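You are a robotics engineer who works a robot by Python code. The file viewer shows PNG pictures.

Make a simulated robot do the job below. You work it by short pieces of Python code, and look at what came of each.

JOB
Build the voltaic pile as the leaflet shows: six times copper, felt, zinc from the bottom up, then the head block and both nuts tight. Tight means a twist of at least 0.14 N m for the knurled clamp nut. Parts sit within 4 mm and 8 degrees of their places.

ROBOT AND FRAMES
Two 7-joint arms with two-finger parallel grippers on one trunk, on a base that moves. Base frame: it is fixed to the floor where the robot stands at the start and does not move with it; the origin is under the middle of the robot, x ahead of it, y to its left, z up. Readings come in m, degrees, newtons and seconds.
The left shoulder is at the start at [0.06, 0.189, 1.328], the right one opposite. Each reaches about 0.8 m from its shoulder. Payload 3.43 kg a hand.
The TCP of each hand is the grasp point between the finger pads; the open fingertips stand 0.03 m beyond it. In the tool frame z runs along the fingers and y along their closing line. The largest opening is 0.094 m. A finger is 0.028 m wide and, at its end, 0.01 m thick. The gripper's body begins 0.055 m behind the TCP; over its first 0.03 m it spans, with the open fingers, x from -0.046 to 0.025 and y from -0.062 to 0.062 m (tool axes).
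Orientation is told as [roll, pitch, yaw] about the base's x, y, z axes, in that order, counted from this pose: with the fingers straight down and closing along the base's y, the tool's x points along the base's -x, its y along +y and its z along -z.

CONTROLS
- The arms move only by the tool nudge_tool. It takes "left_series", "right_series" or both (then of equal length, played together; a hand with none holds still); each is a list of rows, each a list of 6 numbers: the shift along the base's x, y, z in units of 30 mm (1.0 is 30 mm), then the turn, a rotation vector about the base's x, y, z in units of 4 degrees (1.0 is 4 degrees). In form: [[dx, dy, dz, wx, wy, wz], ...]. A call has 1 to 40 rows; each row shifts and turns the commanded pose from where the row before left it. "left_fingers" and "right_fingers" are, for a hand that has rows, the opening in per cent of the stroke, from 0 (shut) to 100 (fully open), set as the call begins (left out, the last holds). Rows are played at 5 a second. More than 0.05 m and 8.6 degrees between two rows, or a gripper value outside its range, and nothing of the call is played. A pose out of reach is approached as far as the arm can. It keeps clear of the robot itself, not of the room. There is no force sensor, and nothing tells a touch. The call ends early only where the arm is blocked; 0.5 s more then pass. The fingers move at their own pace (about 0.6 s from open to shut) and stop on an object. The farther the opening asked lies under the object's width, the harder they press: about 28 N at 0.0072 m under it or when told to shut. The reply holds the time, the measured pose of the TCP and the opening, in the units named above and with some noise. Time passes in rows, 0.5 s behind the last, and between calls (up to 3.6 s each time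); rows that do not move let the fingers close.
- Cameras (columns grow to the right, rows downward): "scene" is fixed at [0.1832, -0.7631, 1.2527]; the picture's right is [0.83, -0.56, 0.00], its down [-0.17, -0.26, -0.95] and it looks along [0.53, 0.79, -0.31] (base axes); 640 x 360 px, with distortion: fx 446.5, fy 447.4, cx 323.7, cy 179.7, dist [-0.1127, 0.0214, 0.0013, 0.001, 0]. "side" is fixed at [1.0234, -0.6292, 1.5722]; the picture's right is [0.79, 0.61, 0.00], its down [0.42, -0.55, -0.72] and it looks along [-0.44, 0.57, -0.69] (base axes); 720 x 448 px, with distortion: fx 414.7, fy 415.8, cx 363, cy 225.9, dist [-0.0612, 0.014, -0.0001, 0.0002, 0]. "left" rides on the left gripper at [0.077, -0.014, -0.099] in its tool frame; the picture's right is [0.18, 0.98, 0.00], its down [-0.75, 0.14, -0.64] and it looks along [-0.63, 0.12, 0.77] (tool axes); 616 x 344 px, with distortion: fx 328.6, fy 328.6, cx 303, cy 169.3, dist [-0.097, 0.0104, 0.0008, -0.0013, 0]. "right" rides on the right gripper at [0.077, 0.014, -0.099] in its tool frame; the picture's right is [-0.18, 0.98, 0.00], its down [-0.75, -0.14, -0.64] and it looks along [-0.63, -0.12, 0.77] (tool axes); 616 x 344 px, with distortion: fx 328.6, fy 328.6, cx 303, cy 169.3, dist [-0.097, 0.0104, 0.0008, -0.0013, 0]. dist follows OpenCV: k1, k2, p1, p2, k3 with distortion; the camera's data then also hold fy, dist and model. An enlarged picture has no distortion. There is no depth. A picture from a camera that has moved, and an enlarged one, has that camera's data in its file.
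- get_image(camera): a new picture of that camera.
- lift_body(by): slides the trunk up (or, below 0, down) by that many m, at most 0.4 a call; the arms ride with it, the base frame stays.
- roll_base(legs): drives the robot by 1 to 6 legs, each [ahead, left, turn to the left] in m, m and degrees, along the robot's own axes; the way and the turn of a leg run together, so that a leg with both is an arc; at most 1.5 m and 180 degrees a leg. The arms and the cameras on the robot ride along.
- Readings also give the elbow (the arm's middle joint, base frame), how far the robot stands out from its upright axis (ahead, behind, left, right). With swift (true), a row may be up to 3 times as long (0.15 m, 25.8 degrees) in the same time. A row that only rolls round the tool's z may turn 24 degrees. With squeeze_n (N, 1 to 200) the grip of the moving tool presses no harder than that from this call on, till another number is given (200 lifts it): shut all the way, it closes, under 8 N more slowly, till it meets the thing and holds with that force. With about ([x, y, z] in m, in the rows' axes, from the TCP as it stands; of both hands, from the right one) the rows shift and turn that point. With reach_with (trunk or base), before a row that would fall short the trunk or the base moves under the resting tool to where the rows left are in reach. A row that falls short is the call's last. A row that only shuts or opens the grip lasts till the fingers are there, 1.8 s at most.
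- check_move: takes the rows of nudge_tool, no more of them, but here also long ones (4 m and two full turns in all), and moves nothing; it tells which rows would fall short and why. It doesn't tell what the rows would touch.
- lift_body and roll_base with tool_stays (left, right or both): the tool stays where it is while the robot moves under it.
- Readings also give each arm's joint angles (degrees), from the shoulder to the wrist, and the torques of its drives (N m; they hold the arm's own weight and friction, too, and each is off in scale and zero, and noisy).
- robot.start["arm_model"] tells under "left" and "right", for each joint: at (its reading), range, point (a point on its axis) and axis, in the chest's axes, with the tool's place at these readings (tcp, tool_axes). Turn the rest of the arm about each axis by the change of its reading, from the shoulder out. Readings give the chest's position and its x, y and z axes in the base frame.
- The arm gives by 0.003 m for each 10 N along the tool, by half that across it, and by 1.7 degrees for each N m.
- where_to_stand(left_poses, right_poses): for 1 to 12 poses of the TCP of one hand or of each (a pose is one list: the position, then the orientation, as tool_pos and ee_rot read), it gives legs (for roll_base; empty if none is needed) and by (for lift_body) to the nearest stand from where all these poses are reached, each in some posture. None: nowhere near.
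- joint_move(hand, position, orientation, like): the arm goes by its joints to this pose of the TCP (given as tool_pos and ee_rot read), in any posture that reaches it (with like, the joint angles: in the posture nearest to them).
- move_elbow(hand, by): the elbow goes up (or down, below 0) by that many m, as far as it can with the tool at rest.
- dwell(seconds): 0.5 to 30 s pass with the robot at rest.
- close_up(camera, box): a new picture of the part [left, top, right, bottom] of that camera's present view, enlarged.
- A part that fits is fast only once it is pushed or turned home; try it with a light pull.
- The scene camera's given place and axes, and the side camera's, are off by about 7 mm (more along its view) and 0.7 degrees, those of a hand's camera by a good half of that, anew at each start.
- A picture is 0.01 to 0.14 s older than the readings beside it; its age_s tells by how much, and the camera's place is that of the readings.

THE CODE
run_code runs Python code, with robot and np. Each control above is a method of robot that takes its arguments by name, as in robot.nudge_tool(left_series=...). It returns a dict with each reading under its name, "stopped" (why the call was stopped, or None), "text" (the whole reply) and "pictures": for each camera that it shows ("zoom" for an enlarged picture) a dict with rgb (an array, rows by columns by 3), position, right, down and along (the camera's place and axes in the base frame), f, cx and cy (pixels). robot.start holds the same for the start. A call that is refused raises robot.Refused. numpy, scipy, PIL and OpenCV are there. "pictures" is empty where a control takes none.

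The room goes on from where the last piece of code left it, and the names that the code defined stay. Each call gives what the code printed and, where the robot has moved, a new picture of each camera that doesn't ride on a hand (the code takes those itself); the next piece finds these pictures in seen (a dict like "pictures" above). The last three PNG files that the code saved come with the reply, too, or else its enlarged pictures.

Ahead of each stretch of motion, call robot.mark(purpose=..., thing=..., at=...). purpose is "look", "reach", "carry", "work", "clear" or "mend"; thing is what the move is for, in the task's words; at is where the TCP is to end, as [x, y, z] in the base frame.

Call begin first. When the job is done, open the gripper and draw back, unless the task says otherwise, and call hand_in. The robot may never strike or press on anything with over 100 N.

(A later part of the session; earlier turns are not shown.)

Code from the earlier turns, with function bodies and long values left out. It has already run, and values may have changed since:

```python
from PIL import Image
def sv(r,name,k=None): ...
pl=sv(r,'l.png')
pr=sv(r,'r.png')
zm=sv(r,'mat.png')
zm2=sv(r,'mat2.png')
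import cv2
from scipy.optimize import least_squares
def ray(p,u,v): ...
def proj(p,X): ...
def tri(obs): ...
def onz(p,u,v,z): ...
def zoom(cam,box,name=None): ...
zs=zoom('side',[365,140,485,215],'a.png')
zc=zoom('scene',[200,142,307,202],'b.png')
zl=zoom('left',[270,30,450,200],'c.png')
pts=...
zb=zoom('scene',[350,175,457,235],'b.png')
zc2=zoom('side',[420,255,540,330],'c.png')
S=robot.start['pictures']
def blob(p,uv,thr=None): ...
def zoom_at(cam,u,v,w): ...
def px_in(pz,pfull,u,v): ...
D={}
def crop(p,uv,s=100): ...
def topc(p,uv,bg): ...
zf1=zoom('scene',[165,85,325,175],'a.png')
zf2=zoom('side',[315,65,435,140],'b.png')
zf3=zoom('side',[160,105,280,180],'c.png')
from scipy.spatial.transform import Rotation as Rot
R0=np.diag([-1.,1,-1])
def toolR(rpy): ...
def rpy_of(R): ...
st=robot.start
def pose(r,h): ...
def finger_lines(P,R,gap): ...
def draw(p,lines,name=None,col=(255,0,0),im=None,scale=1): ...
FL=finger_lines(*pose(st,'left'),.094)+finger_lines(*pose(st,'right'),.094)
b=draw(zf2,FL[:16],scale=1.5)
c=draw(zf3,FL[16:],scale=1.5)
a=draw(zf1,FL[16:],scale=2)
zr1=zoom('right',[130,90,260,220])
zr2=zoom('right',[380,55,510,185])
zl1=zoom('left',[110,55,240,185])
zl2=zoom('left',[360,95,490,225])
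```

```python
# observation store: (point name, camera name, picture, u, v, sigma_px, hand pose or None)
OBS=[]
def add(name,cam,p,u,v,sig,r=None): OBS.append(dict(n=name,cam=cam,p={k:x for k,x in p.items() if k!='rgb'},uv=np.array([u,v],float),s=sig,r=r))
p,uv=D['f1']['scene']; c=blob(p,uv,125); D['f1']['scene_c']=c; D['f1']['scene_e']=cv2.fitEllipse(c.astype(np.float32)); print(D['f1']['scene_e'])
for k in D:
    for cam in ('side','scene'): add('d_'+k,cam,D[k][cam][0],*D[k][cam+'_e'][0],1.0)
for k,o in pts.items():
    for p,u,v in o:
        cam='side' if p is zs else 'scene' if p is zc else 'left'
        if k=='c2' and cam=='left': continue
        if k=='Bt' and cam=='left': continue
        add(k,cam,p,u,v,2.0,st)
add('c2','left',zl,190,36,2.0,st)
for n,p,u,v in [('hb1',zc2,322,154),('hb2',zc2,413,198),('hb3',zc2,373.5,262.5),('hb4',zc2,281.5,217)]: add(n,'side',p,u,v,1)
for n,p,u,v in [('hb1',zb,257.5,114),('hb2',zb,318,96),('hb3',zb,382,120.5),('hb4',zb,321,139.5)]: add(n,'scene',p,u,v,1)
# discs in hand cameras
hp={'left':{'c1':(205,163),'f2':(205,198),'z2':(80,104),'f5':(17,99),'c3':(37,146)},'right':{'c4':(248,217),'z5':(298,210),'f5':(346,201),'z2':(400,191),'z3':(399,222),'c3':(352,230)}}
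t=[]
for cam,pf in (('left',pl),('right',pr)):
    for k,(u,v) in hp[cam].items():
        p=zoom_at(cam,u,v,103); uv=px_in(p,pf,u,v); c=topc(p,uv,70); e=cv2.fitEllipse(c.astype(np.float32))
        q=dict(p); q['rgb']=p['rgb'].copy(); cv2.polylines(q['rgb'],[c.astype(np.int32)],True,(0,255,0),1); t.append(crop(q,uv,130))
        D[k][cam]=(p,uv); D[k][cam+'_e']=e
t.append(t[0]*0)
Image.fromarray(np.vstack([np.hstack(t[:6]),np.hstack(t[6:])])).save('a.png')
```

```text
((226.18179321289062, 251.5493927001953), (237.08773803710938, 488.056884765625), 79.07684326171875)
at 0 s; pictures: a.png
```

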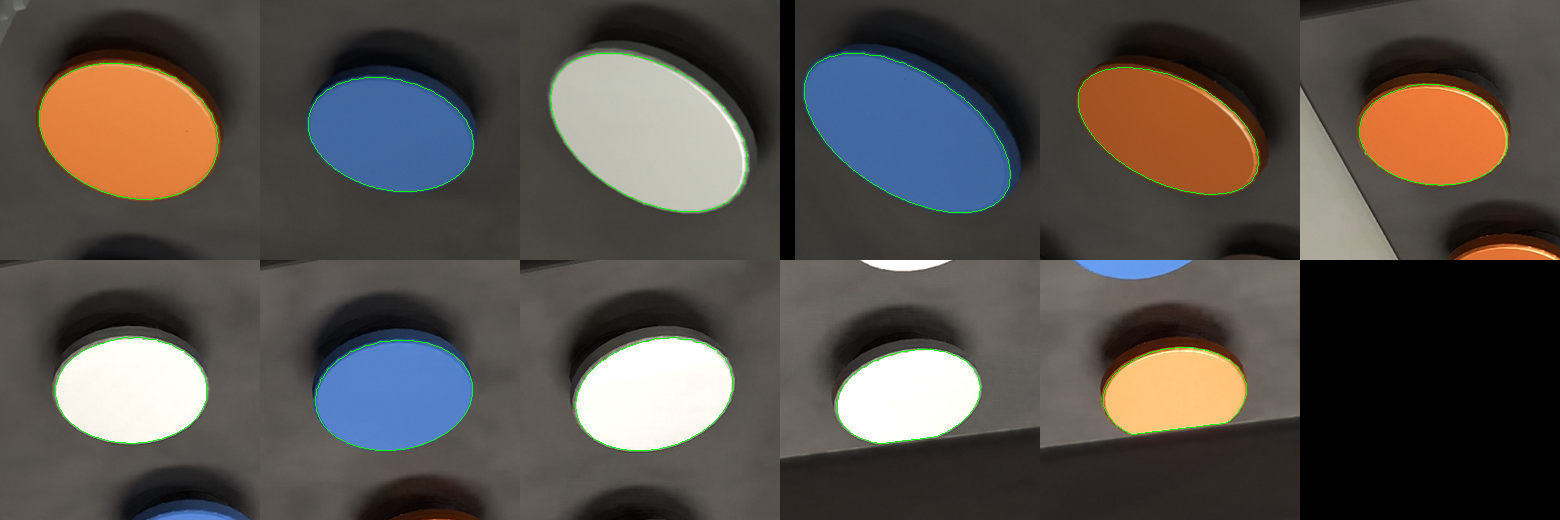

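```python
p,uv=D['f1']['scene']; q=dict(p); im=p['rgb'].astype(float); b=np.where(im[...,2]>im[...,1]+15,im[...,2],60); q['rgb']=np.dstack([b,b,b])
c=topc(q,uv,70); D['f1']['scene_c']=c; D['f1']['scene_e']=cv2.fitEllipse(c.astype(np.float32)); print(D['f1']['scene_e'])
for o in OBS:
    if o['n']=='d_f1' and o['cam']=='scene': o['uv']=np.array(D['f1']['scene_e'][0])
for cam in hp:
    for k in hp[cam]:
        if cam=='right' and k in('z3','c3'): continue
        add('d_'+k,cam,D[k][cam][0],*D[k][cam+'_e'][0],1.5,st)
# fingertip corners: name = ('F',hand,sx,sy)
add(('F','right',1,-1),'right',zr1,304,63,2,st); add(('F','right',-1,-1),'right',zr1,362,188,2,st)
add(('F','right',1,1),'right',zr2,219,61,2,st); add(('F','right',-1,1),'right',zr2,214,205,2,st)
add(('F','left',1,-1),'left',zl1,351,59,2,st); add(('F','left',-1,-1),'left',zl1,358,206,2,st)
add(('F','left',1,1),'left',zl2,280,52,2,st); add(('F','left',-1,1),'left',zl2,221,178,2,st)
add(('F','right',1,1),'scene',zf1,120.5,267.5,2.5,st); add(('F','right',-1,1),'scene',zf1,202,258,2.5,st); add(('F','left',-1,1),'scene',zf1,207.5,113,2.5,st)
add(('F','left',1,1),'side',zf2,406,266,2.5,st); add(('F','left',-1,1),'side',zf2,461,285,2.5,st)
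add(('F','right',1,1),'side',zf3,488,251,2.5,st); add(('F','right',-1,1),'side',zf3,536,276,2.5,st)
CAMS=['scene','side','left','right']
CAL={c:np.zeros(6) for c in CAMS}
def camR(p): return np.stack([p['right'],p['down'],p['along']],1).astype(float)
def fix(p,cam,c=None):
    c=CAL[cam] if c is None else c
    R=camR(p); U,_,Vt=np.linalg.svd(R); R=U@Vt
    q=dict(p); q['position']=np.array(p['position'])+R@c[:3]; R2=R@Rot.from_rotvec(c[3:]).as_matrix()
    q['right'],q['down'],q['along']=R2.T; return q
FG=np.array([0.0135,0.0008,0.03])
PT={}
def BA(extra=None,verbose=True):
    global FG
    names=sorted({o['n'] for o in OBS if isinstance(o['n'],str)})
    for n in names:
        if n not in PT: PT[n]=tri([(fix(o['p'],o['cam']),*o['uv']) for o in OBS if o['n']==n])[0]
    x0=np.concatenate([CAL[c] for c in CAMS]+[FG]+[PT[n] for n in names])
    idx={n:27+3*i for i,n in enumerate(names)}
    def f(x,rep=False):
        res=[]; P={n:x[i:i+3] for n,i in idx.items()}; fg=x[24:27]
        for o in OBS:
            ci=CAMS.index(o['cam'])*6
            if isinstance(o['n'],str): X=P[o['n']]
            else:
                _,h,sx,sy=o['n']; T,R=pose(o['r'],h); X=T+R@np.array([sx*fg[0],sy*(o['r'][h+'_finger_gap']/2+fg[1]),fg[2]])
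            e=(proj(fix(o['p'],o['cam'],x[ci:ci+6]),X)[0]-o['uv']); res.append(e/o['s'])
            if rep and np.abs(e/o['s']).max()>1.5: print(o['n'],o['cam'],e)
        for i,c in enumerate(CAMS):
            s=np.array([.005,.005,.009,.009,.009,.009])*(1 if i<2 else .55); res.append(x[6*i:6*i+6]/s)
        res.append((fg-[0.0135,0.0008,0.03])/[0.0005,0.0006,0.0005])
        for g,s in (([n for n in names if n.startswith('d_')],0.0002),([n for n in names if n in('Ab','Bb','Cb','Db','c1','c2','c3','c4')],0.0005),([n for n in names if n.startswith('hb')],0.0002)):
            z=np.array([P[n][2] for n in g]); res.append((z-z.mean())/s)
        for a in 'ABCD': res.append((P[a+'t']-P[a+'b'])[:2]/0.0003)
        if extra: res.append(extra(P))
        return np.concatenate(res)
    s=least_squares(f,x0,x_scale=0.001,loss='soft_l1',max_nfev=30); x=s.x
    for i,c in enumerate(CAMS): CAL[c]=x[6*i:6*i+6].copy()
    FG=x[24:27].copy()
    for n,i in idx.items(): PT[n]=x[i:i+3].copy()
    if verbose:
        f(x,True); print('cost',s.cost,len(s.fun))
        C=np.linalg.inv(s.jac.T@s.jac); sd=np.sqrt(np.diag(C))
        for i,c in enumerate(CAMS): print(c,CAL[c][:3]*1000,np.degrees(CAL[c][3:]),'sd',sd[6*i:6*i+3]*1000)
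        print('FG',FG)
        for n in names: print(n,PT[n],np.round(sd[idx[n]:idx[n]+3]*1000,1))
BA()
```

```text
((322.70184326171875, 175.1666259765625), (42.53960037231445, 109.66148376464844), 89.08293151855469)
d_f1 side [-0.6603 -1.904 ]
d_c1 side [-1.8101 -0.0591]
d_c5 scene [0.1253 1.5207]
d_c6 scene [0.6494 2.5452]
Ab side [-4.2408 -2.1129]
Ab scene [0.0642 3.3106]
At side [ 3.3905 -0.9663]
Bb side [  2.3368 749.5901]
Bb scene [1005.0827  174.2932]
Bb left [-565.1554  185.2383]
Bt side [ -86.9453 1655.8226]
Cb side [-3.8083 -2.0163]
Ct side [3.774  1.2385]
Db side [-3.0269 -1.2599]
Db scene [0.5433 3.6448]
Dt side [ 3.2951 -0.5567]
c1 side [-3.1992 -7.9776]
c1 left [-0.5822  4.9078]
c2 side [-1.233  -7.2931]
d_f2 left [ 5.6748 -1.2236]
d_c3 left [-0.0348 -3.2828]
d_c4 right [-1.4367 -2.4064]
('F', 'right', -1, 1) right [-0.2746 -3.1864]
('F', 'left', 1, 1) left [-0.7344 -8.3408]
('F', 'left', -1, 1) left [ 0.6352 -7.3227]
('F', 'left', -1, 1) scene [-4.156   0.6673]
('F', 'left', 1, 1) side [ 1.9624 -4.2289]
('F', 'right', -1, 1) side [5.4501 2.085 ]
cost 5470.377843052831 271
scene [-14.2793   8.5639   2.8515] [-0.1597  0.6916 -0.1705] sd [2.2795 1.5462 2.9374]
side [-33.401  -22.4348   1.5376] [-0.7988  1.7221  0.1129] sd [6.5273 3.9511 3.7698]
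left [ 1.9067 -1.7673  3.9529] [-0.6721 -0.6103  0.6766] sd [0.6387 0.6742 1.4066]
right [-0.2368 -1.9373  0.7554] [0.0121 0.2094 0.6213] sd [0.5485 0.7405 1.405 ]
FG [0.0139 0.0016 0.0298]
Ab [0.5918 0.1573 0.8786] [1.2 1.2 1.5]
At [0.5918 0.1573 0.9771] [1.2 1.2 1.5]
Bb [ 0.8063 -0.1645  0.8789] [1180.2 1993.7    1.6]
Bt [ 1.0552 -0.8672  2.2113] [ 6010.3 21053.9 68952.9]
Cb [0.6263 0.158  0.8787] [1.3 1.3 1.5]
Ct [0.6261 0.1579 0.9905] [1.3 1.2 1.3]
Db [0.6262 0.1931 0.8787] [1.4 1.5 1.5]
Dt [0.6261 0.193  0.9772] [1.4 1.5 1.5]
c1 [0.536  0.2482 0.8781] [1.6 2.  1.5]
c2 [0.5372 0.1003 0.8783] [1.5 1.3 1.6]
c3 [0.6837 0.103  0.8787] [1.4 1.4 1.5]
c4 [0.6824 0.2509 0.8785] [1.7 2.1 1.5]
d_c1 [0.7111 0.0002 0.8759] [1.3 1.1 1.4]
d_c2 [ 0.7819 -0.1494  0.876 ] [1.8 1.3 1.4]
d_c3 [ 0.7181 -0.2262  0.876 ] [1.7 1.1 1.4]
d_c4 [ 0.6523 -0.3842  0.876 ] [1.9 1.3 1.4]
d_c5 [ 0.7185 -0.3818  0.8761] [2.3 1.3 1.4]
d_c6 [ 0.7867 -0.3763  0.876 ] [2.6 1.4 1.4]
d_f1 [ 0.6387 -0.0079  0.8758] [1.1 1.2 1.4]
d_f2 [ 0.7782 -0.0001  0.8761] [1.6 1.4 1.5]
d_f3 [ 0.7136 -0.075   0.8759] [1.4 1.1 1.4]
d_f4 [ 0.7786 -0.0748  0.876 ] [1.6 1.3 1.4]
d_f5 [ 0.6492 -0.2293  0.8758] [1.4 1.  1.4]
d_f6 [ 0.72   -0.3017  0.8761] [2.  1.2 1.4]
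d_z1 [ 0.6447 -0.0782  0.8758] [1.2 1.  1.4]
d_z2 [ 0.645  -0.1482  0.8756] [1.2 0.9 1.4]
d_z3 [ 0.7158 -0.1507  0.8759] [1.5 1.1 1.4]
d_z4 [ 0.7812 -0.2214  0.876 ] [2.  1.3 1.4]
d_z5 [ 0.6514 -0.3047  0.8759] [1.6 1.1 1.4]
d_z6 [ 0.786  -0.2996  0.876 ] [2.3 1.3 1.4]
hb1 [ 0.8638 -0.0446  0.8848] [1.9 1.5 1.6]
hb2 [ 0.8986 -0.0427  0.8848] [2.  1.6 1.6]
hb3 [ 0.8993 -0.0774  0.8848] [2.1 1.6 1.6]
hb4 [ 0.8646 -0.0792  0.8848] [2.  1.5 1.6]
post [0.5605 0.1194 0.8897] [1.2 1.2 1.8]
at 0 s; pictures: none, as the robot has not moved
```

```python
PT['Bb']=np.array([0.5917,0.1922,0.8787]); PT['Bt']=np.array([0.5917,0.1922,0.9905])
for c in CAMS: CAL[c]=np.zeros(6)
BA()
```

```text
cost 13.587202322879563 271
scene [-5.3581  2.7849 -5.9533] [-0.6735  0.12   -0.2648] sd [1.6719 1.1166 2.1802]
side [ 2.0026 -1.2974 -3.6044] [ 0.318  -0.3187  0.2285] sd [2.9697 2.2259 2.656 ]
left [ 0.7454 -1.2788  6.6942] [-0.058  -0.1025  0.0407] sd [0.4347 0.515  0.969 ]
right [-0.2485 -2.5933  3.1936] [-0.0919  0.3037  0.1252] sd [0.4379 0.5576 1.0224]
FG [0.0137 0.0009 0.0299]
Ab [0.5886 0.1582 0.8754] [0.8 0.9 1.1]
At [0.5886 0.1581 0.9748] [0.8 0.9 1.1]
Bb [0.5876 0.1936 0.8753] [0.9 1.2 1.1]
Bt [0.5876 0.1936 0.9879] [0.9 1.2 1.4]
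Cb [0.6234 0.1592 0.8752] [0.8 0.9 1.1]
Ct [0.6233 0.1592 0.9876] [0.8 0.9 1. ]
Db [0.6225 0.1941 0.8755] [0.9 1.1 1.1]
Dt [0.6225 0.194  0.9744] [0.9 1.1 1.1]
c1 [0.5303 0.2473 0.8748] [0.9 1.4 1.2]
c2 [0.5344 0.0998 0.875 ] [1.  1.2 1.2]
c3 [0.6812 0.1041 0.8751] [1.1 1.1 1.1]
c4 [0.6771 0.2506 0.875 ] [1.2 1.6 1.1]
d_c1 [0.7113 0.0025 0.871 ] [0.9 0.7 1. ]
d_c2 [ 0.786  -0.1475  0.871 ] [1.2 0.9 1. ]
d_c3 [ 0.7231 -0.2248  0.8709] [1.1 0.9 1. ]
d_c4 [ 0.6598 -0.3845  0.871 ] [1.1 1.1 1. ]
d_c5 [ 0.7275 -0.3811  0.871 ] [1.3 1.1 1. ]
d_c6 [ 0.7966 -0.3749  0.871 ] [1.5 1.1 1. ]
d_f1 [ 0.638  -0.0066  0.871 ] [0.8 0.8 1. ]
d_f2 [0.7787 0.0021 0.871 ] [1.1 0.8 1. ]
d_f3 [ 0.7153 -0.0733  0.871 ] [1.  0.8 1. ]
d_f4 [ 0.7809 -0.073   0.871 ] [1.2 0.9 1. ]
d_f5 [ 0.6533 -0.2285  0.871 ] [0.9 0.8 1. ]
d_f6 [ 0.727  -0.3006  0.871 ] [1.2 1.  1. ]
d_z1 [ 0.6455 -0.0769  0.871 ] [0.8 0.7 1. ]
d_z2 [ 0.6475 -0.147   0.871 ] [0.9 0.7 1. ]
d_z3 [ 0.7192 -0.1491  0.871 ] [1.1 0.8 1. ]
d_z4 [ 0.7871 -0.2196  0.871 ] [1.3 0.9 1. ]
d_z5 [ 0.6572 -0.3043  0.871 ] [1.  0.9 1. ]
d_z6 [ 0.7938 -0.2979  0.871 ] [1.4 1.  1. ]
hb1 [ 0.8661 -0.0424  0.8794] [1.3 1.  1.1]
hb2 [ 0.901  -0.0407  0.8794] [1.4 1.1 1.1]
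hb3 [ 0.9025 -0.0753  0.8794] [1.5 1.  1.1]
hb4 [ 0.8678 -0.077   0.8794] [1.4 1.  1.1]
post [0.557  0.1194 0.8872] [0.8 1.  1.2]
at 0 s; pictures: none, as the robot has not moved
```

```python
zn1=zoom_at('side',400,385,120); zn2=zoom_at('scene',497,245,107)
Image.fromarray(zn1['rgb']).save('a.png'); Image.fromarray(zn2['rgb']).save('b.png')
sd_,sc_=fix(S['side'],'side'),fix(S['scene'],'scene')
print('mat corners',tri([(fix(zm,'side'),121,261),(fix(zm2,'scene'),381,319)]),tri([(fix(zm,'side'),592,122),(fix(zm2,'scene'),254,34)]))
print('leaflet top corners',tri([(sd_,571,95),(sc_,365,89)]),tri([(sd_,578,89),(sc_,276,74)]))
print('leaflet foot',tri([(sd_,441,229),(sc_,316,201)]))
print('table corner',tri([(sd_,158,342),(fix(pr,'right'),85,100)]), tri([(sd_,440,104),(sc_,119,167)]))
print('hb corners', [onz(fix(zc2,'side'),u,v,0.8794) for u,v in [(306,122),(455,191),(391,300),(238,226)]])
print('hb bottom',tri([(fix(zc2,'side'),234,244),(fix(zb,'scene'),323,181)]), tri([(fix(zc2,'side'),238,226),(fix(zb,'scene'),324,155)]))
zlf=zoom('side',[430,60,700,270],'c.png')
```

```text
mat corners (array([ 0.6248, -0.4211,  0.8566]), [0.0005047773774010908, 0.0005047773774010195]) (array([0.9369, 0.0529, 0.8555]), [0.001186689232925979, 0.0011866892329261318])
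leaflet top corners (array([0.9036, 0.1649, 1.1619]), [0.0665427773024319, 0.06654277730243177]) (array([0.847 , 0.4902, 1.1136]), [0.002080674038616389, 0.002080674038616344])
leaflet foot (array([0.7204, 0.0719, 0.858 ]), [0.0022590976369853038, 0.002259097636985384])
table corner (array([ 0.4291, -0.5437,  0.8454]), [0.0006345900501956649, 0.0006345900501959726]) (array([0.375 , 0.6661, 0.8477]), [0.0006496092546456466, 0.0006496092546455399])
hb corners [array([ 0.8545, -0.0322,  0.8794]), array([ 0.9115, -0.0287,  0.8794]), array([ 0.9143, -0.086 ,  0.8794]), array([ 0.8575, -0.0899,  0.8794])]
hb bottom (array([ 0.8576, -0.0896,  0.8686]), [0.00010689586544104833, 0.00010689586544121248]) (array([ 0.8574, -0.0896,  0.8792]), [0.0001050641370623245, 0.00010506413706245733])
at 0 s; pictures: a.png, b.png, c.png
```

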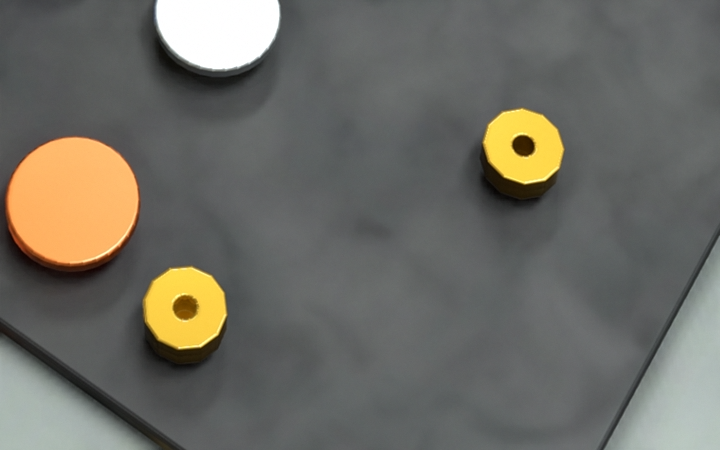

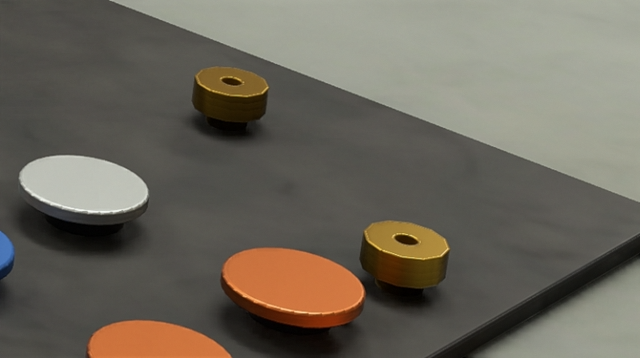

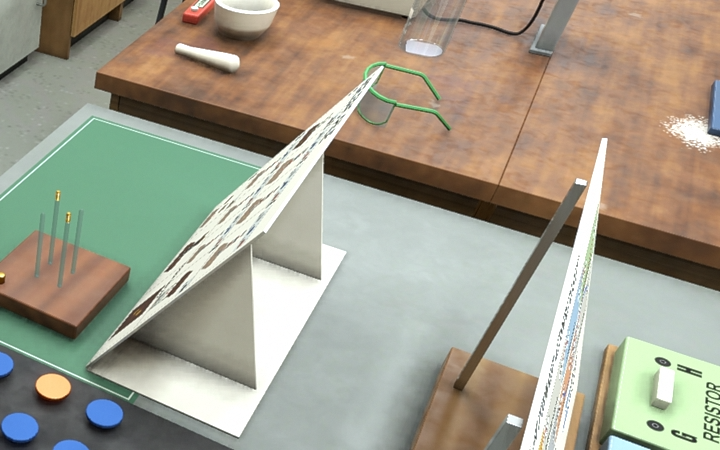

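```python
N1,e1=tri([(fix(zn1,'side'),523.5,145.5),(fix(zn2,'scene'),231.5,81.5)]); N2,e2=tri([(fix(zn1,'side'),185.5,307),(fix(zn2,'scene'),405.5,239.5)])
print(N1,e1,N2,e2)
print('leaflet top near',tri([(fix(zlf,'side'),265,234),(sc_,365,89)]))
def ws(**k):
    r=robot.where_to_stand(**k); print(r['text'] if isinstance(r,dict) and 'text' in r else r)
ws(right_poses=[[0.6055,0.1762,0.93,0,0,0],[0.6055,0.1762,1.04,0,0,0],[0.797,-0.375,0.895,0,0,0],[0.779,0.002,0.895,0,0,0]])
ws(right_poses=[[0.6055,0.1762,0.93,0,0,0],[0.6055,0.1762,1.04,0,0,0],[0.885,-0.059,0.895,0,0,0]])
ws(right_poses=[[0.6055,0.1762,1.04,0,0,0],[*N1[:2],0.895,0,0,0],[*N2[:2],0.895,0,0,0]])
zz=zoom('scene',[0,150,373,360],'a.png'); zz2=zoom('side',[140,200,330,320],'b.png'); zz3=zoom('right',[60,0,400,190],'c.png')
```

```text
[ 0.8956 -0.2781  0.8734] [4.2499119432707594e-05, 4.249911943258469e-05] [ 0.8438 -0.3809  0.8735] [3.098836608015739e-05, 3.098836608020684e-05]
leaflet top near (array([0.8685, 0.0778, 1.1109]), [0.001506277539772417, 0.0015062775397722441])
legs: [[0.15, -0.225, 0.0], [0.0, 0.0, 90.0]]
by: -0.2
legs: [[0.15, -0.075, 0.0], [0.0, 0.0, 90.0]]
by: -0.2
legs: None
by: None
at 0 s; pictures: scene, side, a.png, b.png, c.png
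```

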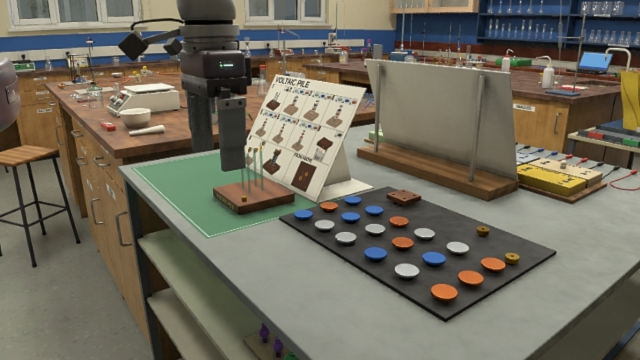

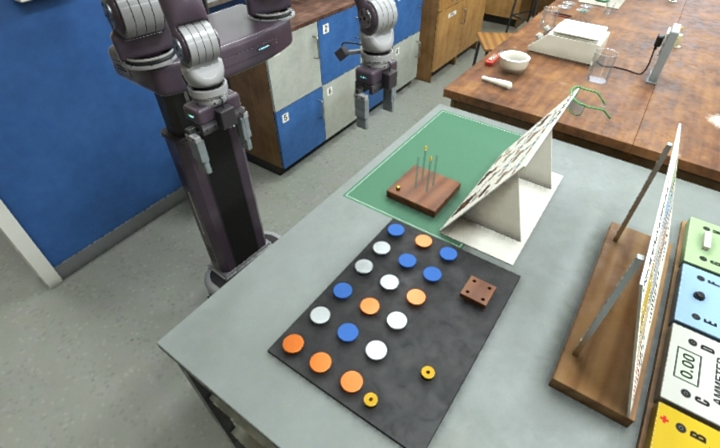

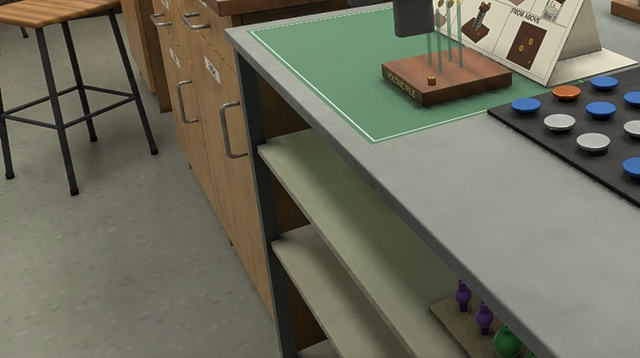

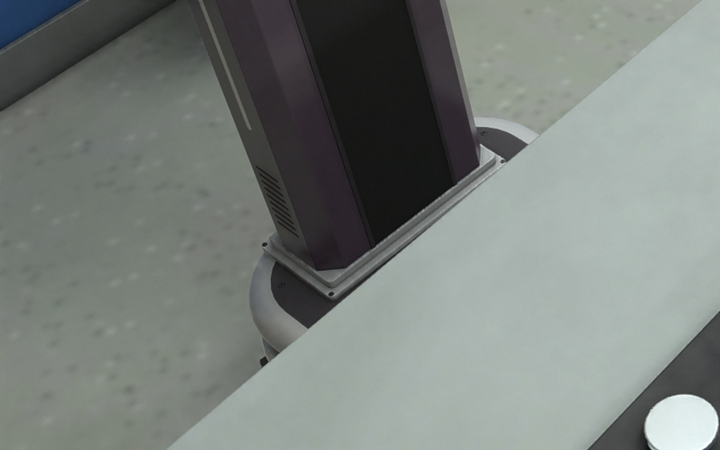

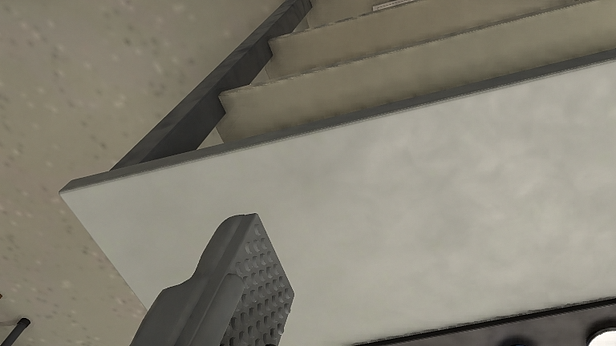

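```python
q=fix(zz2,'side')
for z in (0.15,0.2,0.25,0.3,0.35):
    print(z,onz(q,265,245,z),onz(q,331,294,z),onz(q,501,161,z),'| rim',onz(q,249,295,z-0.03),onz(q,262,335,z-0.03),onz(q,283,352,z-0.03),onz(q,490,117,z-0.03),onz(q,535,135,z-0.03))
q=fix(zz3,'right'); q2=fix(zz,'scene')
# shelf fronts: intersect with the leg planes
for uv in [(220,95),(269,40)]:
    o,d=ray(q,*uv); print('shelf corner ray', [np.round(o+d*(y-o[1])/d[1],3) for y in (-0.48,-0.50,-0.52)])
for uv in [(258,147),(271,241),(298,352)]:
    o,d=ray(q2,*uv); print('shelf corner ray scene', [np.round(o+d*(y-o[1])/d[1],3) for y in (0.60,0.63)])
AM=st['arm_model']
def fk(h,q):
    m=AM[h]; T=np.eye(4); pts=[]
    for i in range(7):
        a=np.array(m['axis'][i]); a=a/np.linalg.norm(a); p=np.array(m['point'][i]); pts.append(T[:3,:3]@p+T[:3,3])
        R=Rot.from_rotvec(a*np.radians(q[i]-m['at'][i])).as_matrix(); Ti=np.eye(4); Ti[:3,:3]=R; Ti[:3,3]=p-R@p; T=T@Ti
    return T[:3,:3]@np.array(m['tcp'])+T[:3,3], T[:3,:3]@np.array(m['tool_axes']).T, np.array(pts)
def ik(h,P,R,base,cz,q0):
    Rb=Rot.from_euler('z',base[2],degrees=True).as_matrix(); Pc=Rb.T@(np.array(P)-[base[0],base[1],cz]); Rc=Rb.T@R
    lim=np.array(AM[h]['range'])
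    def f(q):
        p,r,_=fk(h,q); return np.concatenate([(p-Pc)*1000,Rot.from_matrix(r@Rc.T).as_rotvec()*300,(q-q0)*0.002])
    s=least_squares(f,np.clip(q0,lim[:,0]+.1,lim[:,1]-.1),bounds=(lim[:,0],lim[:,1])); return s.x,np.linalg.norm(s.fun[:6])
tg={'pile_lo':[0.6055,0.1762,0.935],'pile_hi':[0.6055,0.1762,1.04],'c6':[0.797,-0.375,0.894],'c4':[0.66,-0.385,0.894],'z1':[0.645,-0.077,0.894],'hb':[0.8844,-0.059,0.9],'n1':[*N1[:2],0.894],'n2':[*N2[:2],0.894],'n1h':[*N1[:2],0.96]}
for base,cz in (((0.15,-0.21,90),1.15),((0.15,-0.23,90),1.15),((0.15,-0.21,90),1.2)):
    print(base,cz)
    for k,P in tg.items():
        q,e=ik('right',P,R0,base,cz,np.array([80,45,20,60,0,45,0.])); print('  ',k,np.round(q),round(e,2))
```

```text
0.15 [-0.3053 -0.0899  0.15  ] [-0.1782 -0.0897  0.15  ] [-0.1808  0.1876  0.15  ] | rim [-0.2819 -0.1406  0.12  ] [-0.2185 -0.1688  0.12  ] [-0.1779 -0.1692  0.12  ] [-0.2804  0.2535  0.12  ] [-0.206   0.2666  0.12  ]
0.2 [-0.2586 -0.1088  0.2   ] [-0.1359 -0.1086  0.2   ] [-0.1385  0.1589  0.2   ] | rim [-0.237  -0.1574  0.17  ] [-0.1757 -0.1846  0.17  ] [-0.1366 -0.185   0.17  ] [-0.2355  0.2232  0.17  ] [-0.1637  0.2358  0.17  ]
0.25 [-0.2119 -0.1277  0.25  ] [-0.0937 -0.1275  0.25  ] [-0.0962  0.1303  0.25  ] | rim [-0.192  -0.1742  0.22  ] [-0.133  -0.2004  0.22  ] [-0.0952 -0.2008  0.22  ] [-0.1906  0.1928  0.22  ] [-0.1213  0.205   0.22  ]
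0.3 [-0.1652 -0.1466  0.3   ] [-0.0515 -0.1465  0.3   ] [-0.0538  0.1016  0.3   ] | rim [-0.1471 -0.191   0.27  ] [-0.0902 -0.2163  0.27  ] [-0.0539 -0.2166  0.27  ] [-0.1458  0.1625  0.27  ] [-0.079   0.1743  0.27  ]
0.35 [-0.1185 -0.1655  0.35  ] [-0.0092 -0.1654  0.35  ] [-0.0115  0.073   0.35  ] | rim [-0.1022 -0.2078  0.32  ] [-0.0475 -0.2321  0.32  ] [-0.0125 -0.2324  0.32  ] [-0.1009  0.1322  0.32  ] [-0.0367  0.1435  0.32  ]
shelf corner ray [array([ 0.434, -0.48 ,  0.665]), array([ 0.445, -0.5  ,  0.621]), array([ 0.457, -0.52 ,  0.576])]
shelf corner ray [array([ 0.434, -0.48 ,  0.463]), array([ 0.445, -0.5  ,  0.402]), array([ 0.457, -0.52 ,  0.342])]
shelf corner ray scene [array([0.391, 0.6  , 0.62 ]), array([0.396, 0.63 , 0.607])]
shelf corner ray scene [array([0.39 , 0.6  , 0.406]), array([0.394, 0.63 , 0.387])]
shelf corner ray scene [array([0.411, 0.6  , 0.112]), array([0.416, 0.63 , 0.087])]
(0.15, -0.21, 90) 1.15
   pile_lo [39. 30. 31. 83. -0. 37. 51.] 0.0
   pile_hi [39. 21. 24. 84. -0. 51. 51.] 0.0
   c6 [116.  52.  22.  59.  -0.  47. -26.] 0.0
   c4 [126.  30.  36.  86.  -0.  28. -36.] 0.0
   z1 [ 76.  19.  42. 103.  -0.  16.  14.] 0.0
   hb [ 80.  76. -12.  62.  -0.  55.  10.] 1.19
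   n1 [103.  78. -12.  58.  -0.  55. -13.] 10.8
   n2 [114.  77. -12.  61.  -0.  55. -24.] 0.68
   n1h [103.  68. -12.  66.  -0.  55. -13.] 22.78
(0.15, -0.23, 90) 1.15
   pile_lo [37. 33. 29. 79. -0. 39. 53.] 0.0
   pile_hi [37. 24. 23. 80. -0. 53. 53.] 0.0
   c6 [114.  50.  23.  61.  -0.  45. -24.] 0.0
   c4 [123.  28.  37.  89.  -0.  26. -33.] 0.0
   z1 [ 73.  19.  42. 102.  -0.  17.  18.] 0.0
   hb [ 78.  76. -12.  61.  -0.  55.  12.] 3.42
   n1 [101.  78. -12.  58.  -0.  55. -11.] 8.31
   n2 [112.  64.  11.  50.  -0.  55. -22.] 0.0
   n1h [101.  68. -12.  67.  -0.  55. -11.] 20.5
(0.15, -0.21, 90) 1.2
   pile_lo [39. 36. 33. 79. -0. 31. 51.] 0.0
   pile_hi [39. 24. 28. 84. -0. 44. 51.] 0.0
   c6 [116.  59.  22.  55.  -0.  43. -26.] 0.0
   c4 [126.  37.  38.  82.  -0.  23. -36.] 0.0
   z1 [76. 26. 46. 97. -1. 11. 14.] 0.0
   hb [80. 72. 11. 41. -0. 55. 10.] 0.0
   n1 [103.  86. -12.  50.  -0.  55. -13.] 6.4
   n2 [114.  74.  11.  41.  -0.  55. -24.] 0.0
   n1h [103.  75. -12.  60.  -0.  55. -13.] 13.11
at 0 s; pictures: none, as the robot has not moved
```

```python
import time; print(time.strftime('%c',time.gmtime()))
rr=[robot.get_image(camera='right') for _ in range(5)]
for r in rr: print(r['t'],r['right_tool_pos'],r['right_ee_rot'],r['right_finger_gap'],r['right_joint torques'],r['pictures']['right']['position'])
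RY=toolR([0,0,91.5])
tg['hbh']=[0.88,-0.059,0.92]; tg['n1h']=[N1[0]-0.005,N1[1],0.915]; tg['f1']=[0.638,-0.0066,0.895]; tg['f1h']=[0.62,0.0,1.0]
for base in ((0.17,-0.23,90),(0.17,-0.25,90)):
  for cz in (1.2,1.23,1.26):
    print(base,cz)
    for k,P in tg.items():
        q,e=ik('right',P,RY,base,cz,np.array([80,45,20,60,0,35,90.])); 
        if e>0.1 or k in('n1','z1','c4','hb'): print('  ',k,np.round(q),round(e,2))
t=[]
for k in ('z2','z3','z4','z5'):
    p,uv=D[k]['scene']; im=crop(p,uv,90); im=(255*(im/255.)**0.55).astype(np.uint8); t.append(cv2.resize(im,None,fx=2,fy=2,interpolation=cv2.INTER_CUBIC))
t2=[]
for k in ('c4','c5','f5','f6'):
    p,uv=D[k]['scene']; im=crop(p,uv,90); im=(255*(im/255.)**0.55).astype(np.uint8); im=cv2.resize(im,None,fx=2,fy=2,interpolation=cv2.INTER_CUBIC)
    for dz,col in ((-0.005,(255,0,0)),):
        a=np.linspace(0,2*np.pi,40); X=PT['d_'+k]+np.stack([.02*np.cos(a),.02*np.sin(a),0*a+dz],1); w=(proj(fix(p,'scene'),X)-np.floor(uv)+90+0.5)*2-0.5
        for x in w: cv2.circle(im,tuple(np.round(x).astype(int)),1,col,-1)
    t2.append(im)
Image.fromarray(np.vstack([np.hstack(t),np.hstack(t2)])).save('a.png')
Image.fromarray(cv2.resize(zs['rgb'][20:170,290:450],None,fx=5,fy=5,interpolation=cv2.INTER_CUBIC)).save('b.png')
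```

```text
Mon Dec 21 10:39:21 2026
Traceback (most recent call last):
  File "code18", line 4, in <module>
    for r in rr: print(r['t'],r['right_tool_pos'],r['right_ee_rot'],r['right_finger_gap'],r['right_joint torques'],r['pictures']['right']['position'])
                       ~^^^^^
KeyError: 't'
at 0 s; pictures: none, as the robot has not moved
```

```python
print(rr[0].keys(), rr[0]['text'])
for r in rr: print(r['pictures']['right']['position'],r['pictures']['right']['along'])
RY=toolR([0,0,91.5])
tg['hbh']=[0.88,-0.059,0.92]; tg['n1h']=[N1[0]-0.005,N1[1],0.915]; tg['f1']=[0.638,-0.0066,0.895]; tg['f1h']=[0.62,0.0,1.0]
for base in ((0.17,-0.23,90),(0.17,-0.25,90)):
  for cz in (1.2,1.23,1.26):
    print(base,cz)
    for k,P in tg.items():
        q,e=ik('right',P,RY,base,cz,np.array([80,45,20,60,0,35,90.])); 
        if e>0.1 or k in('n1','z1','c4','hb'): print('  ',k,np.round(q),round(e,2))
t=[]
for k in ('z2','z3','z4','z5'):
    p,uv=D[k]['scene']; im=crop(p,uv,90); im=(255*(im/255.)**0.55).astype(np.uint8); t.append(cv2.resize(im,None,fx=2,fy=2,interpolation=cv2.INTER_CUBIC))
t2=[]
for k in ('c4','c5','f5','f6'):
    p,uv=D[k]['scene']; im=crop(p,uv,90); im=(255*(im/255.)**0.55).astype(np.uint8); im=cv2.resize(im,None,fx=2,fy=2,interpolation=cv2.INTER_CUBIC)
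    for dz,col in ((-0.005,(255,0,0)),):
        a=np.linspace(0,2*np.pi,40); X=PT['d_'+k]+np.stack([.02*np.cos(a),.02*np.sin(a),0*a+dz],1); w=(proj(fix(p,'scene'),X)-np.floor(uv)+90+0.5)*2-0.5
        for x in w: cv2.circle(im,tuple(np.round(x).astype(int)),1,col,-1)
    t2.append(im)
Image.fromarray(np.vstack([np.hstack(t),np.hstack(t2)])).save('a.png')
Image.fromarray(cv2.resize(zs['rgb'][20:170,290:450],None,fx=5,fy=5,interpolation=cv2.INTER_CUBIC)).save('b.png')
```

```text
dict_keys(['stopped', 'text', 'taken', 'pictures']) taken
[ 0.2898 -0.2299  1.224 ] [ 0.6303 -0.1183 -0.7673]
[ 0.2898 -0.2299  1.224 ] [ 0.6303 -0.1183 -0.7673]
[ 0.2898 -0.2299  1.224 ] [ 0.6303 -0.1183 -0.7673]
[ 0.2898 -0.2299  1.224 ] [ 0.6303 -0.1183 -0.7673]
[ 0.2898 -0.2299  1.224 ] [ 0.6303 -0.1183 -0.7673]
(0.17, -0.23, 90) 1.2
   c4 [ 125.   34.   39.   89.   -0.   18. -126.] 0.0
   z1 [ 72.  28.  42. 103.  -1.   7. -72.] 0.0
   hb [ 78.  67.  15.  48.  -0.  50. -79.] 0.0
   n1 [ 101.   71.   12.   44.   -0.   53. -103.] 0.0
(0.17, -0.23, 90) 1.23
   c4 [ 125.   39.   40.   86.   -0.   16. -126.] 0.0
   z1 [ 72.  42.  28. 110. -81.   0.   8.] 0.0
   hb [ 78.  72.  14.  45.  -0.  49. -79.] 0.0
   n1 [ 101.   76.   11.   41.   -0.   51. -103.] 0.0
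(0.17, -0.23, 90) 1.26
   c4 [ 125.   44.   40.   82.   -0.   13. -126.] 0.0
   z1 [ 72.  42.  40.  99. -82.   0.   8.] 0.0
   hb [ 78.  78.  12.  42.  -0.  48. -79.] 0.0
   n1 [ 101.   83.    9.   37.   -0.   51. -103.] 0.0
(0.17, -0.25, 90) 1.2
   c4 [ 123.   33.   39.   91.   -0.   16. -124.] 0.0
   z1 [ 68.  28.  43. 101.  -1.   8. -69.] 0.0
   hb [ 76.  69.  14.  46.  -0.  51. -77.] 0.0
   n1 [  99.   70.   13.   45.   -0.   52. -100.] 0.0
(0.17, -0.25, 90) 1.23
   c4 [ 123.   38.   40.   88.   -0.   14. -124.] 0.0
   z1 [ 68.  46.  21. 113. -80.   0.  10.] 0.0
   hb [ 76.  74.  13.  44.  -0.  50. -77.] 0.0
   n1 [  99.   75.   12.   43.   -0.   50. -100.] 0.0
(0.17, -0.25, 90) 1.26
   c4 [ 123.   43.   41.   84.   -1.   11. -124.] 0.0
   z1 [ 68.  45.  34. 101. -80.   0.  10.] 0.0
   hb [ 76.  79.  11.  40.  -0.  50. -77.] 0.0
   n1 [  99.   81.   10.   39.   -0.   50. -100.] 0.0
at 0 s; pictures: a.png, b.png
```

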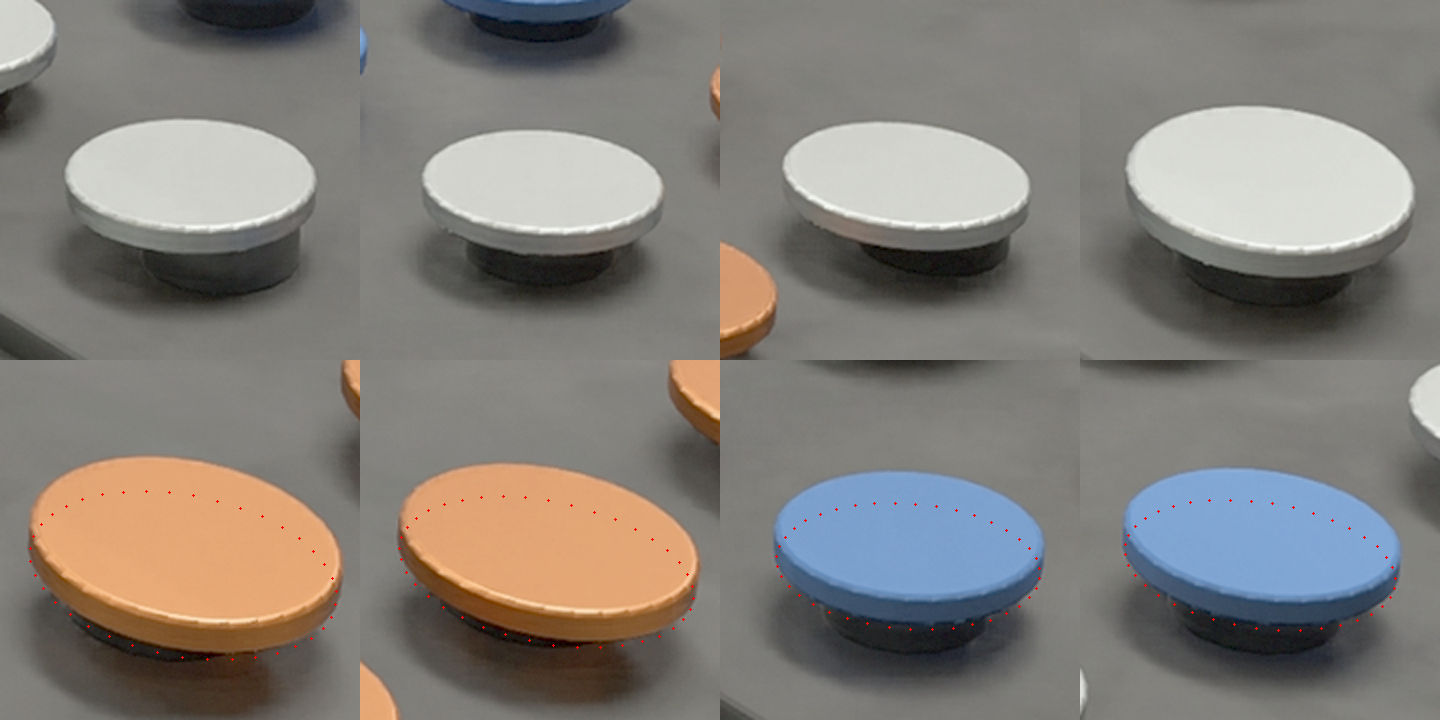

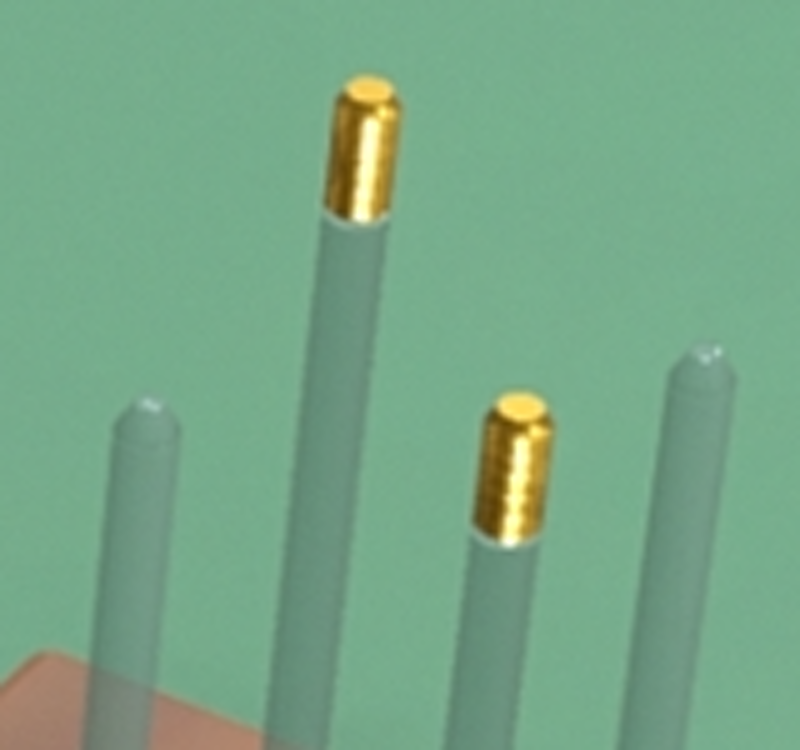

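```python
zsh=zoom('scene',[0,30,213,150],'a.png'); zsh2=zoom('side',[90,0,330,150],'b.png')
for uv in [(19,75),(18,110),(10,125),(0,134)]:
    o,d=ray(sc_,*uv); n=np.array([d[1],-d[0]])/np.hypot(d[0],d[1]); s=np.array([0.06,-0.189])-o[:2]; t=s@d[:2]/(d[:2]@d[:2]); print(uv,s@n,o+d*t)
```

```text
(19, 75) -0.10300086330935895 [ 0.163  -0.1868  1.2102]
(18, 110) -0.09588169096182382 [ 0.1558 -0.1858  1.1721]
(10, 125) -0.0850659411728832 [ 0.145  -0.1846  1.1563]
(0, 134) -0.07338345069808556 [ 0.1332 -0.1837  1.1475]
at 0 s; pictures: a.png, b.png
```

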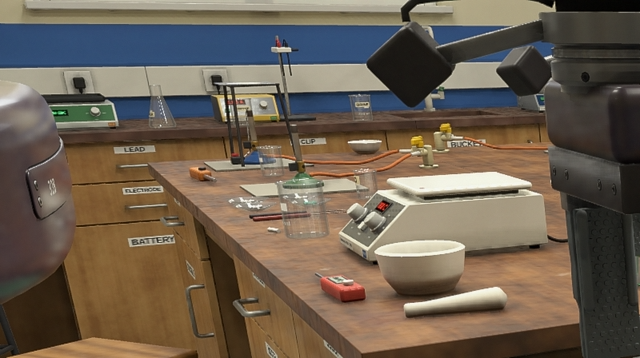

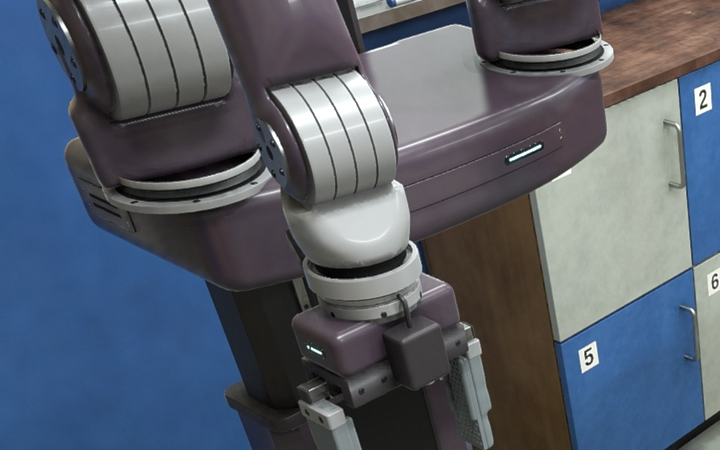

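```python
for k,P in list(tg.items())+[(k,[*PT['d_'+k][:2],0.896]) for k in ('z2','f2','z6')]:
    q,e=ik('right',P,RY,(0.12,-0.2,75),1.19,np.array([70,45,20,60,0,35,-80.])); print('  ',k,np.round(q),round(e,2))
robot.mark(purpose='reach',thing='first copper disc',at=[0.711,0.003,0.896])
r=robot.roll_base(legs=[[-0.0285,-0.249,75]]); print(r['text'])
if not r['stopped']:
    r=robot.lift_body(by=-0.135); print(r['text'])
last=r
```

```text
pile_lo [ 23.  44.  27.  71.  -0.  39. -40.] 0.0
   pile_hi [ 23.  33.  22.  74.  -0.  51. -40.] 0.0
   c6 [  96.   59.   20.   56.   -0.   45. -112.] 0.0
   c4 [ 104.   36.   36.   85.   -0.   23. -120.] 0.0
   z1 [ 56.  30.  41.  94.  -0.  16. -72.] 0.0
   hb [ 62.  85. -12.  51.  -0.  55. -78.] 15.06
   n1 [  83.   86.  -12.   49.   -0.   55. -100.] 15.87
   n2 [  95.   79.   -3.   49.   -0.   55. -111.] 0.0
   n1h [  83.   82.  -12.   53.   -0.   55. -100.] 14.16
   hbh [ 62.  81. -12.  54.  -0.  55. -78.] 13.96
   f1 [ 45.  33.  39.  89.  -0.  20. -61.] 0.0
   f1h [ 43.  17.  32.  99.  -0.  31. -59.] 0.0
   z2 [ 67.  28.  42.  97.  -0.  14. -83.] 0.0
   f2 [ 52.  56.  22.  59.  -0.  42. -69.] 0.0
   z6 [  87.   53.   25.   63.   -0.   40. -104.] 0.0
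t: 3.8
left_tool_pos: [0.1564, 0.3065, 1.1109]
left_ee_rot: [0.0, 0.1, 75.3]
left_finger_gap: 0.094
left_joint angles: [-12.2, 45.5, 4.8, 93.1, 0.0, 36.6, 12.2]
left_joint torques: [-0.26, -16.45, -9.13, -0.38, -0.17, 0.27, -0.32]
left_elbow: [0.0711, 0.134, 1.5165]
right_tool_pos: [0.4509, 0.0914, 1.1252]
right_ee_rot: [0.0, 0.1, 75.2]
right_finger_gap: 0.0941
right_joint angles: [10.2, 18.4, 23.7, 117.6, 0.0, 20.3, -10.2]
right_joint torques: [0.12, -9.89, -7.54, -2.26, 0.12, -0.06, -0.22]
right_elbow: [0.3953, -0.0255, 1.5713]
trunk travel left (down, up): [-0.9, 0.09]
robot x, y, heading: [0.1199, -0.2008, 75.4]
stands out: [0.548, 0.265, 0.267, 0.306]
chest position: [0.1227, -0.1983, 1.328]
chest axes: [[0.2536, 0.9673, -0.0022], [-0.9673, 0.2536, 0.0001], [0.0007, 0.0021, 1.0]]
t: 6.0
left_tool_pos: [0.1578, 0.305, 0.9783]
left_ee_rot: [0.1, 0.1, 75.3]
left_finger_gap: 0.094
left_joint angles: [-12.2, 45.6, 4.6, 93.1, -0.1, 36.7, 12.2]
left_joint torques: [-0.17, -15.6, -9.12, -0.98, -0.15, 0.33, -0.33]
left_elbow: [0.0705, 0.1354, 1.3797]
right_tool_pos: [0.4505, 0.0902, 0.9911]
right_ee_rot: [0.0, 0.1, 75.2]
right_finger_gap: 0.0941
right_joint angles: [10.2, 18.2, 24.2, 117.3, 0.0, 20.3, -10.2]
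right_joint torques: [-0.33, -9.03, -7.64, -2.85, 0.13, -0.06, -0.16]
right_elbow: [0.3959, -0.0254, 1.4418]
trunk travel left (down, up): [-0.765, 0.225]
robot x, y, heading: [0.1198, -0.2008, 75.4]
stands out: [0.548, 0.265, 0.266, 0.306]
chest position: [0.1232, -0.1985, 1.193]
chest axes: [[0.254, 0.9672, -0.0017], [-0.9672, 0.254, 0.0005], [0.0009, 0.0015, 1.0]]
at 6 s; pictures: scene, side
```

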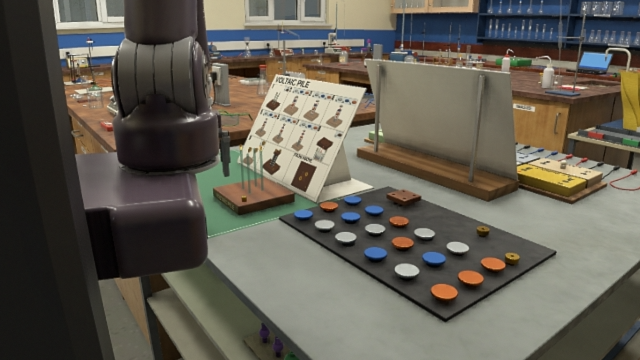

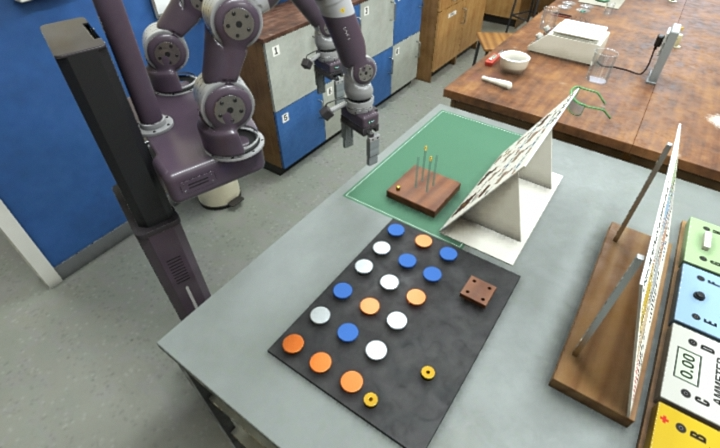

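```python
r=robot.get_image(camera='right'); p1=sv(r,'a.png'); print(p1['position'],p1['along'])
T,R=pose(last,'right'); print(T+R@np.array([0.077,0.014,-0.099]))
uv=proj(sd_,T+R@np.array([0,0,0.01]))[0]; zA=zoom_at('side',*uv,120)
draw(fix(zA,'side'),finger_lines(T,R,last['right_finger_gap']),'b.png',scale=1.5)
r1=last
```

```text
[0.419  0.0201 1.089 ] [ 0.2733  0.5777 -0.7692]
[0.4173 0.0195 1.0902]
at 6 s; pictures: a.png, b.png
```

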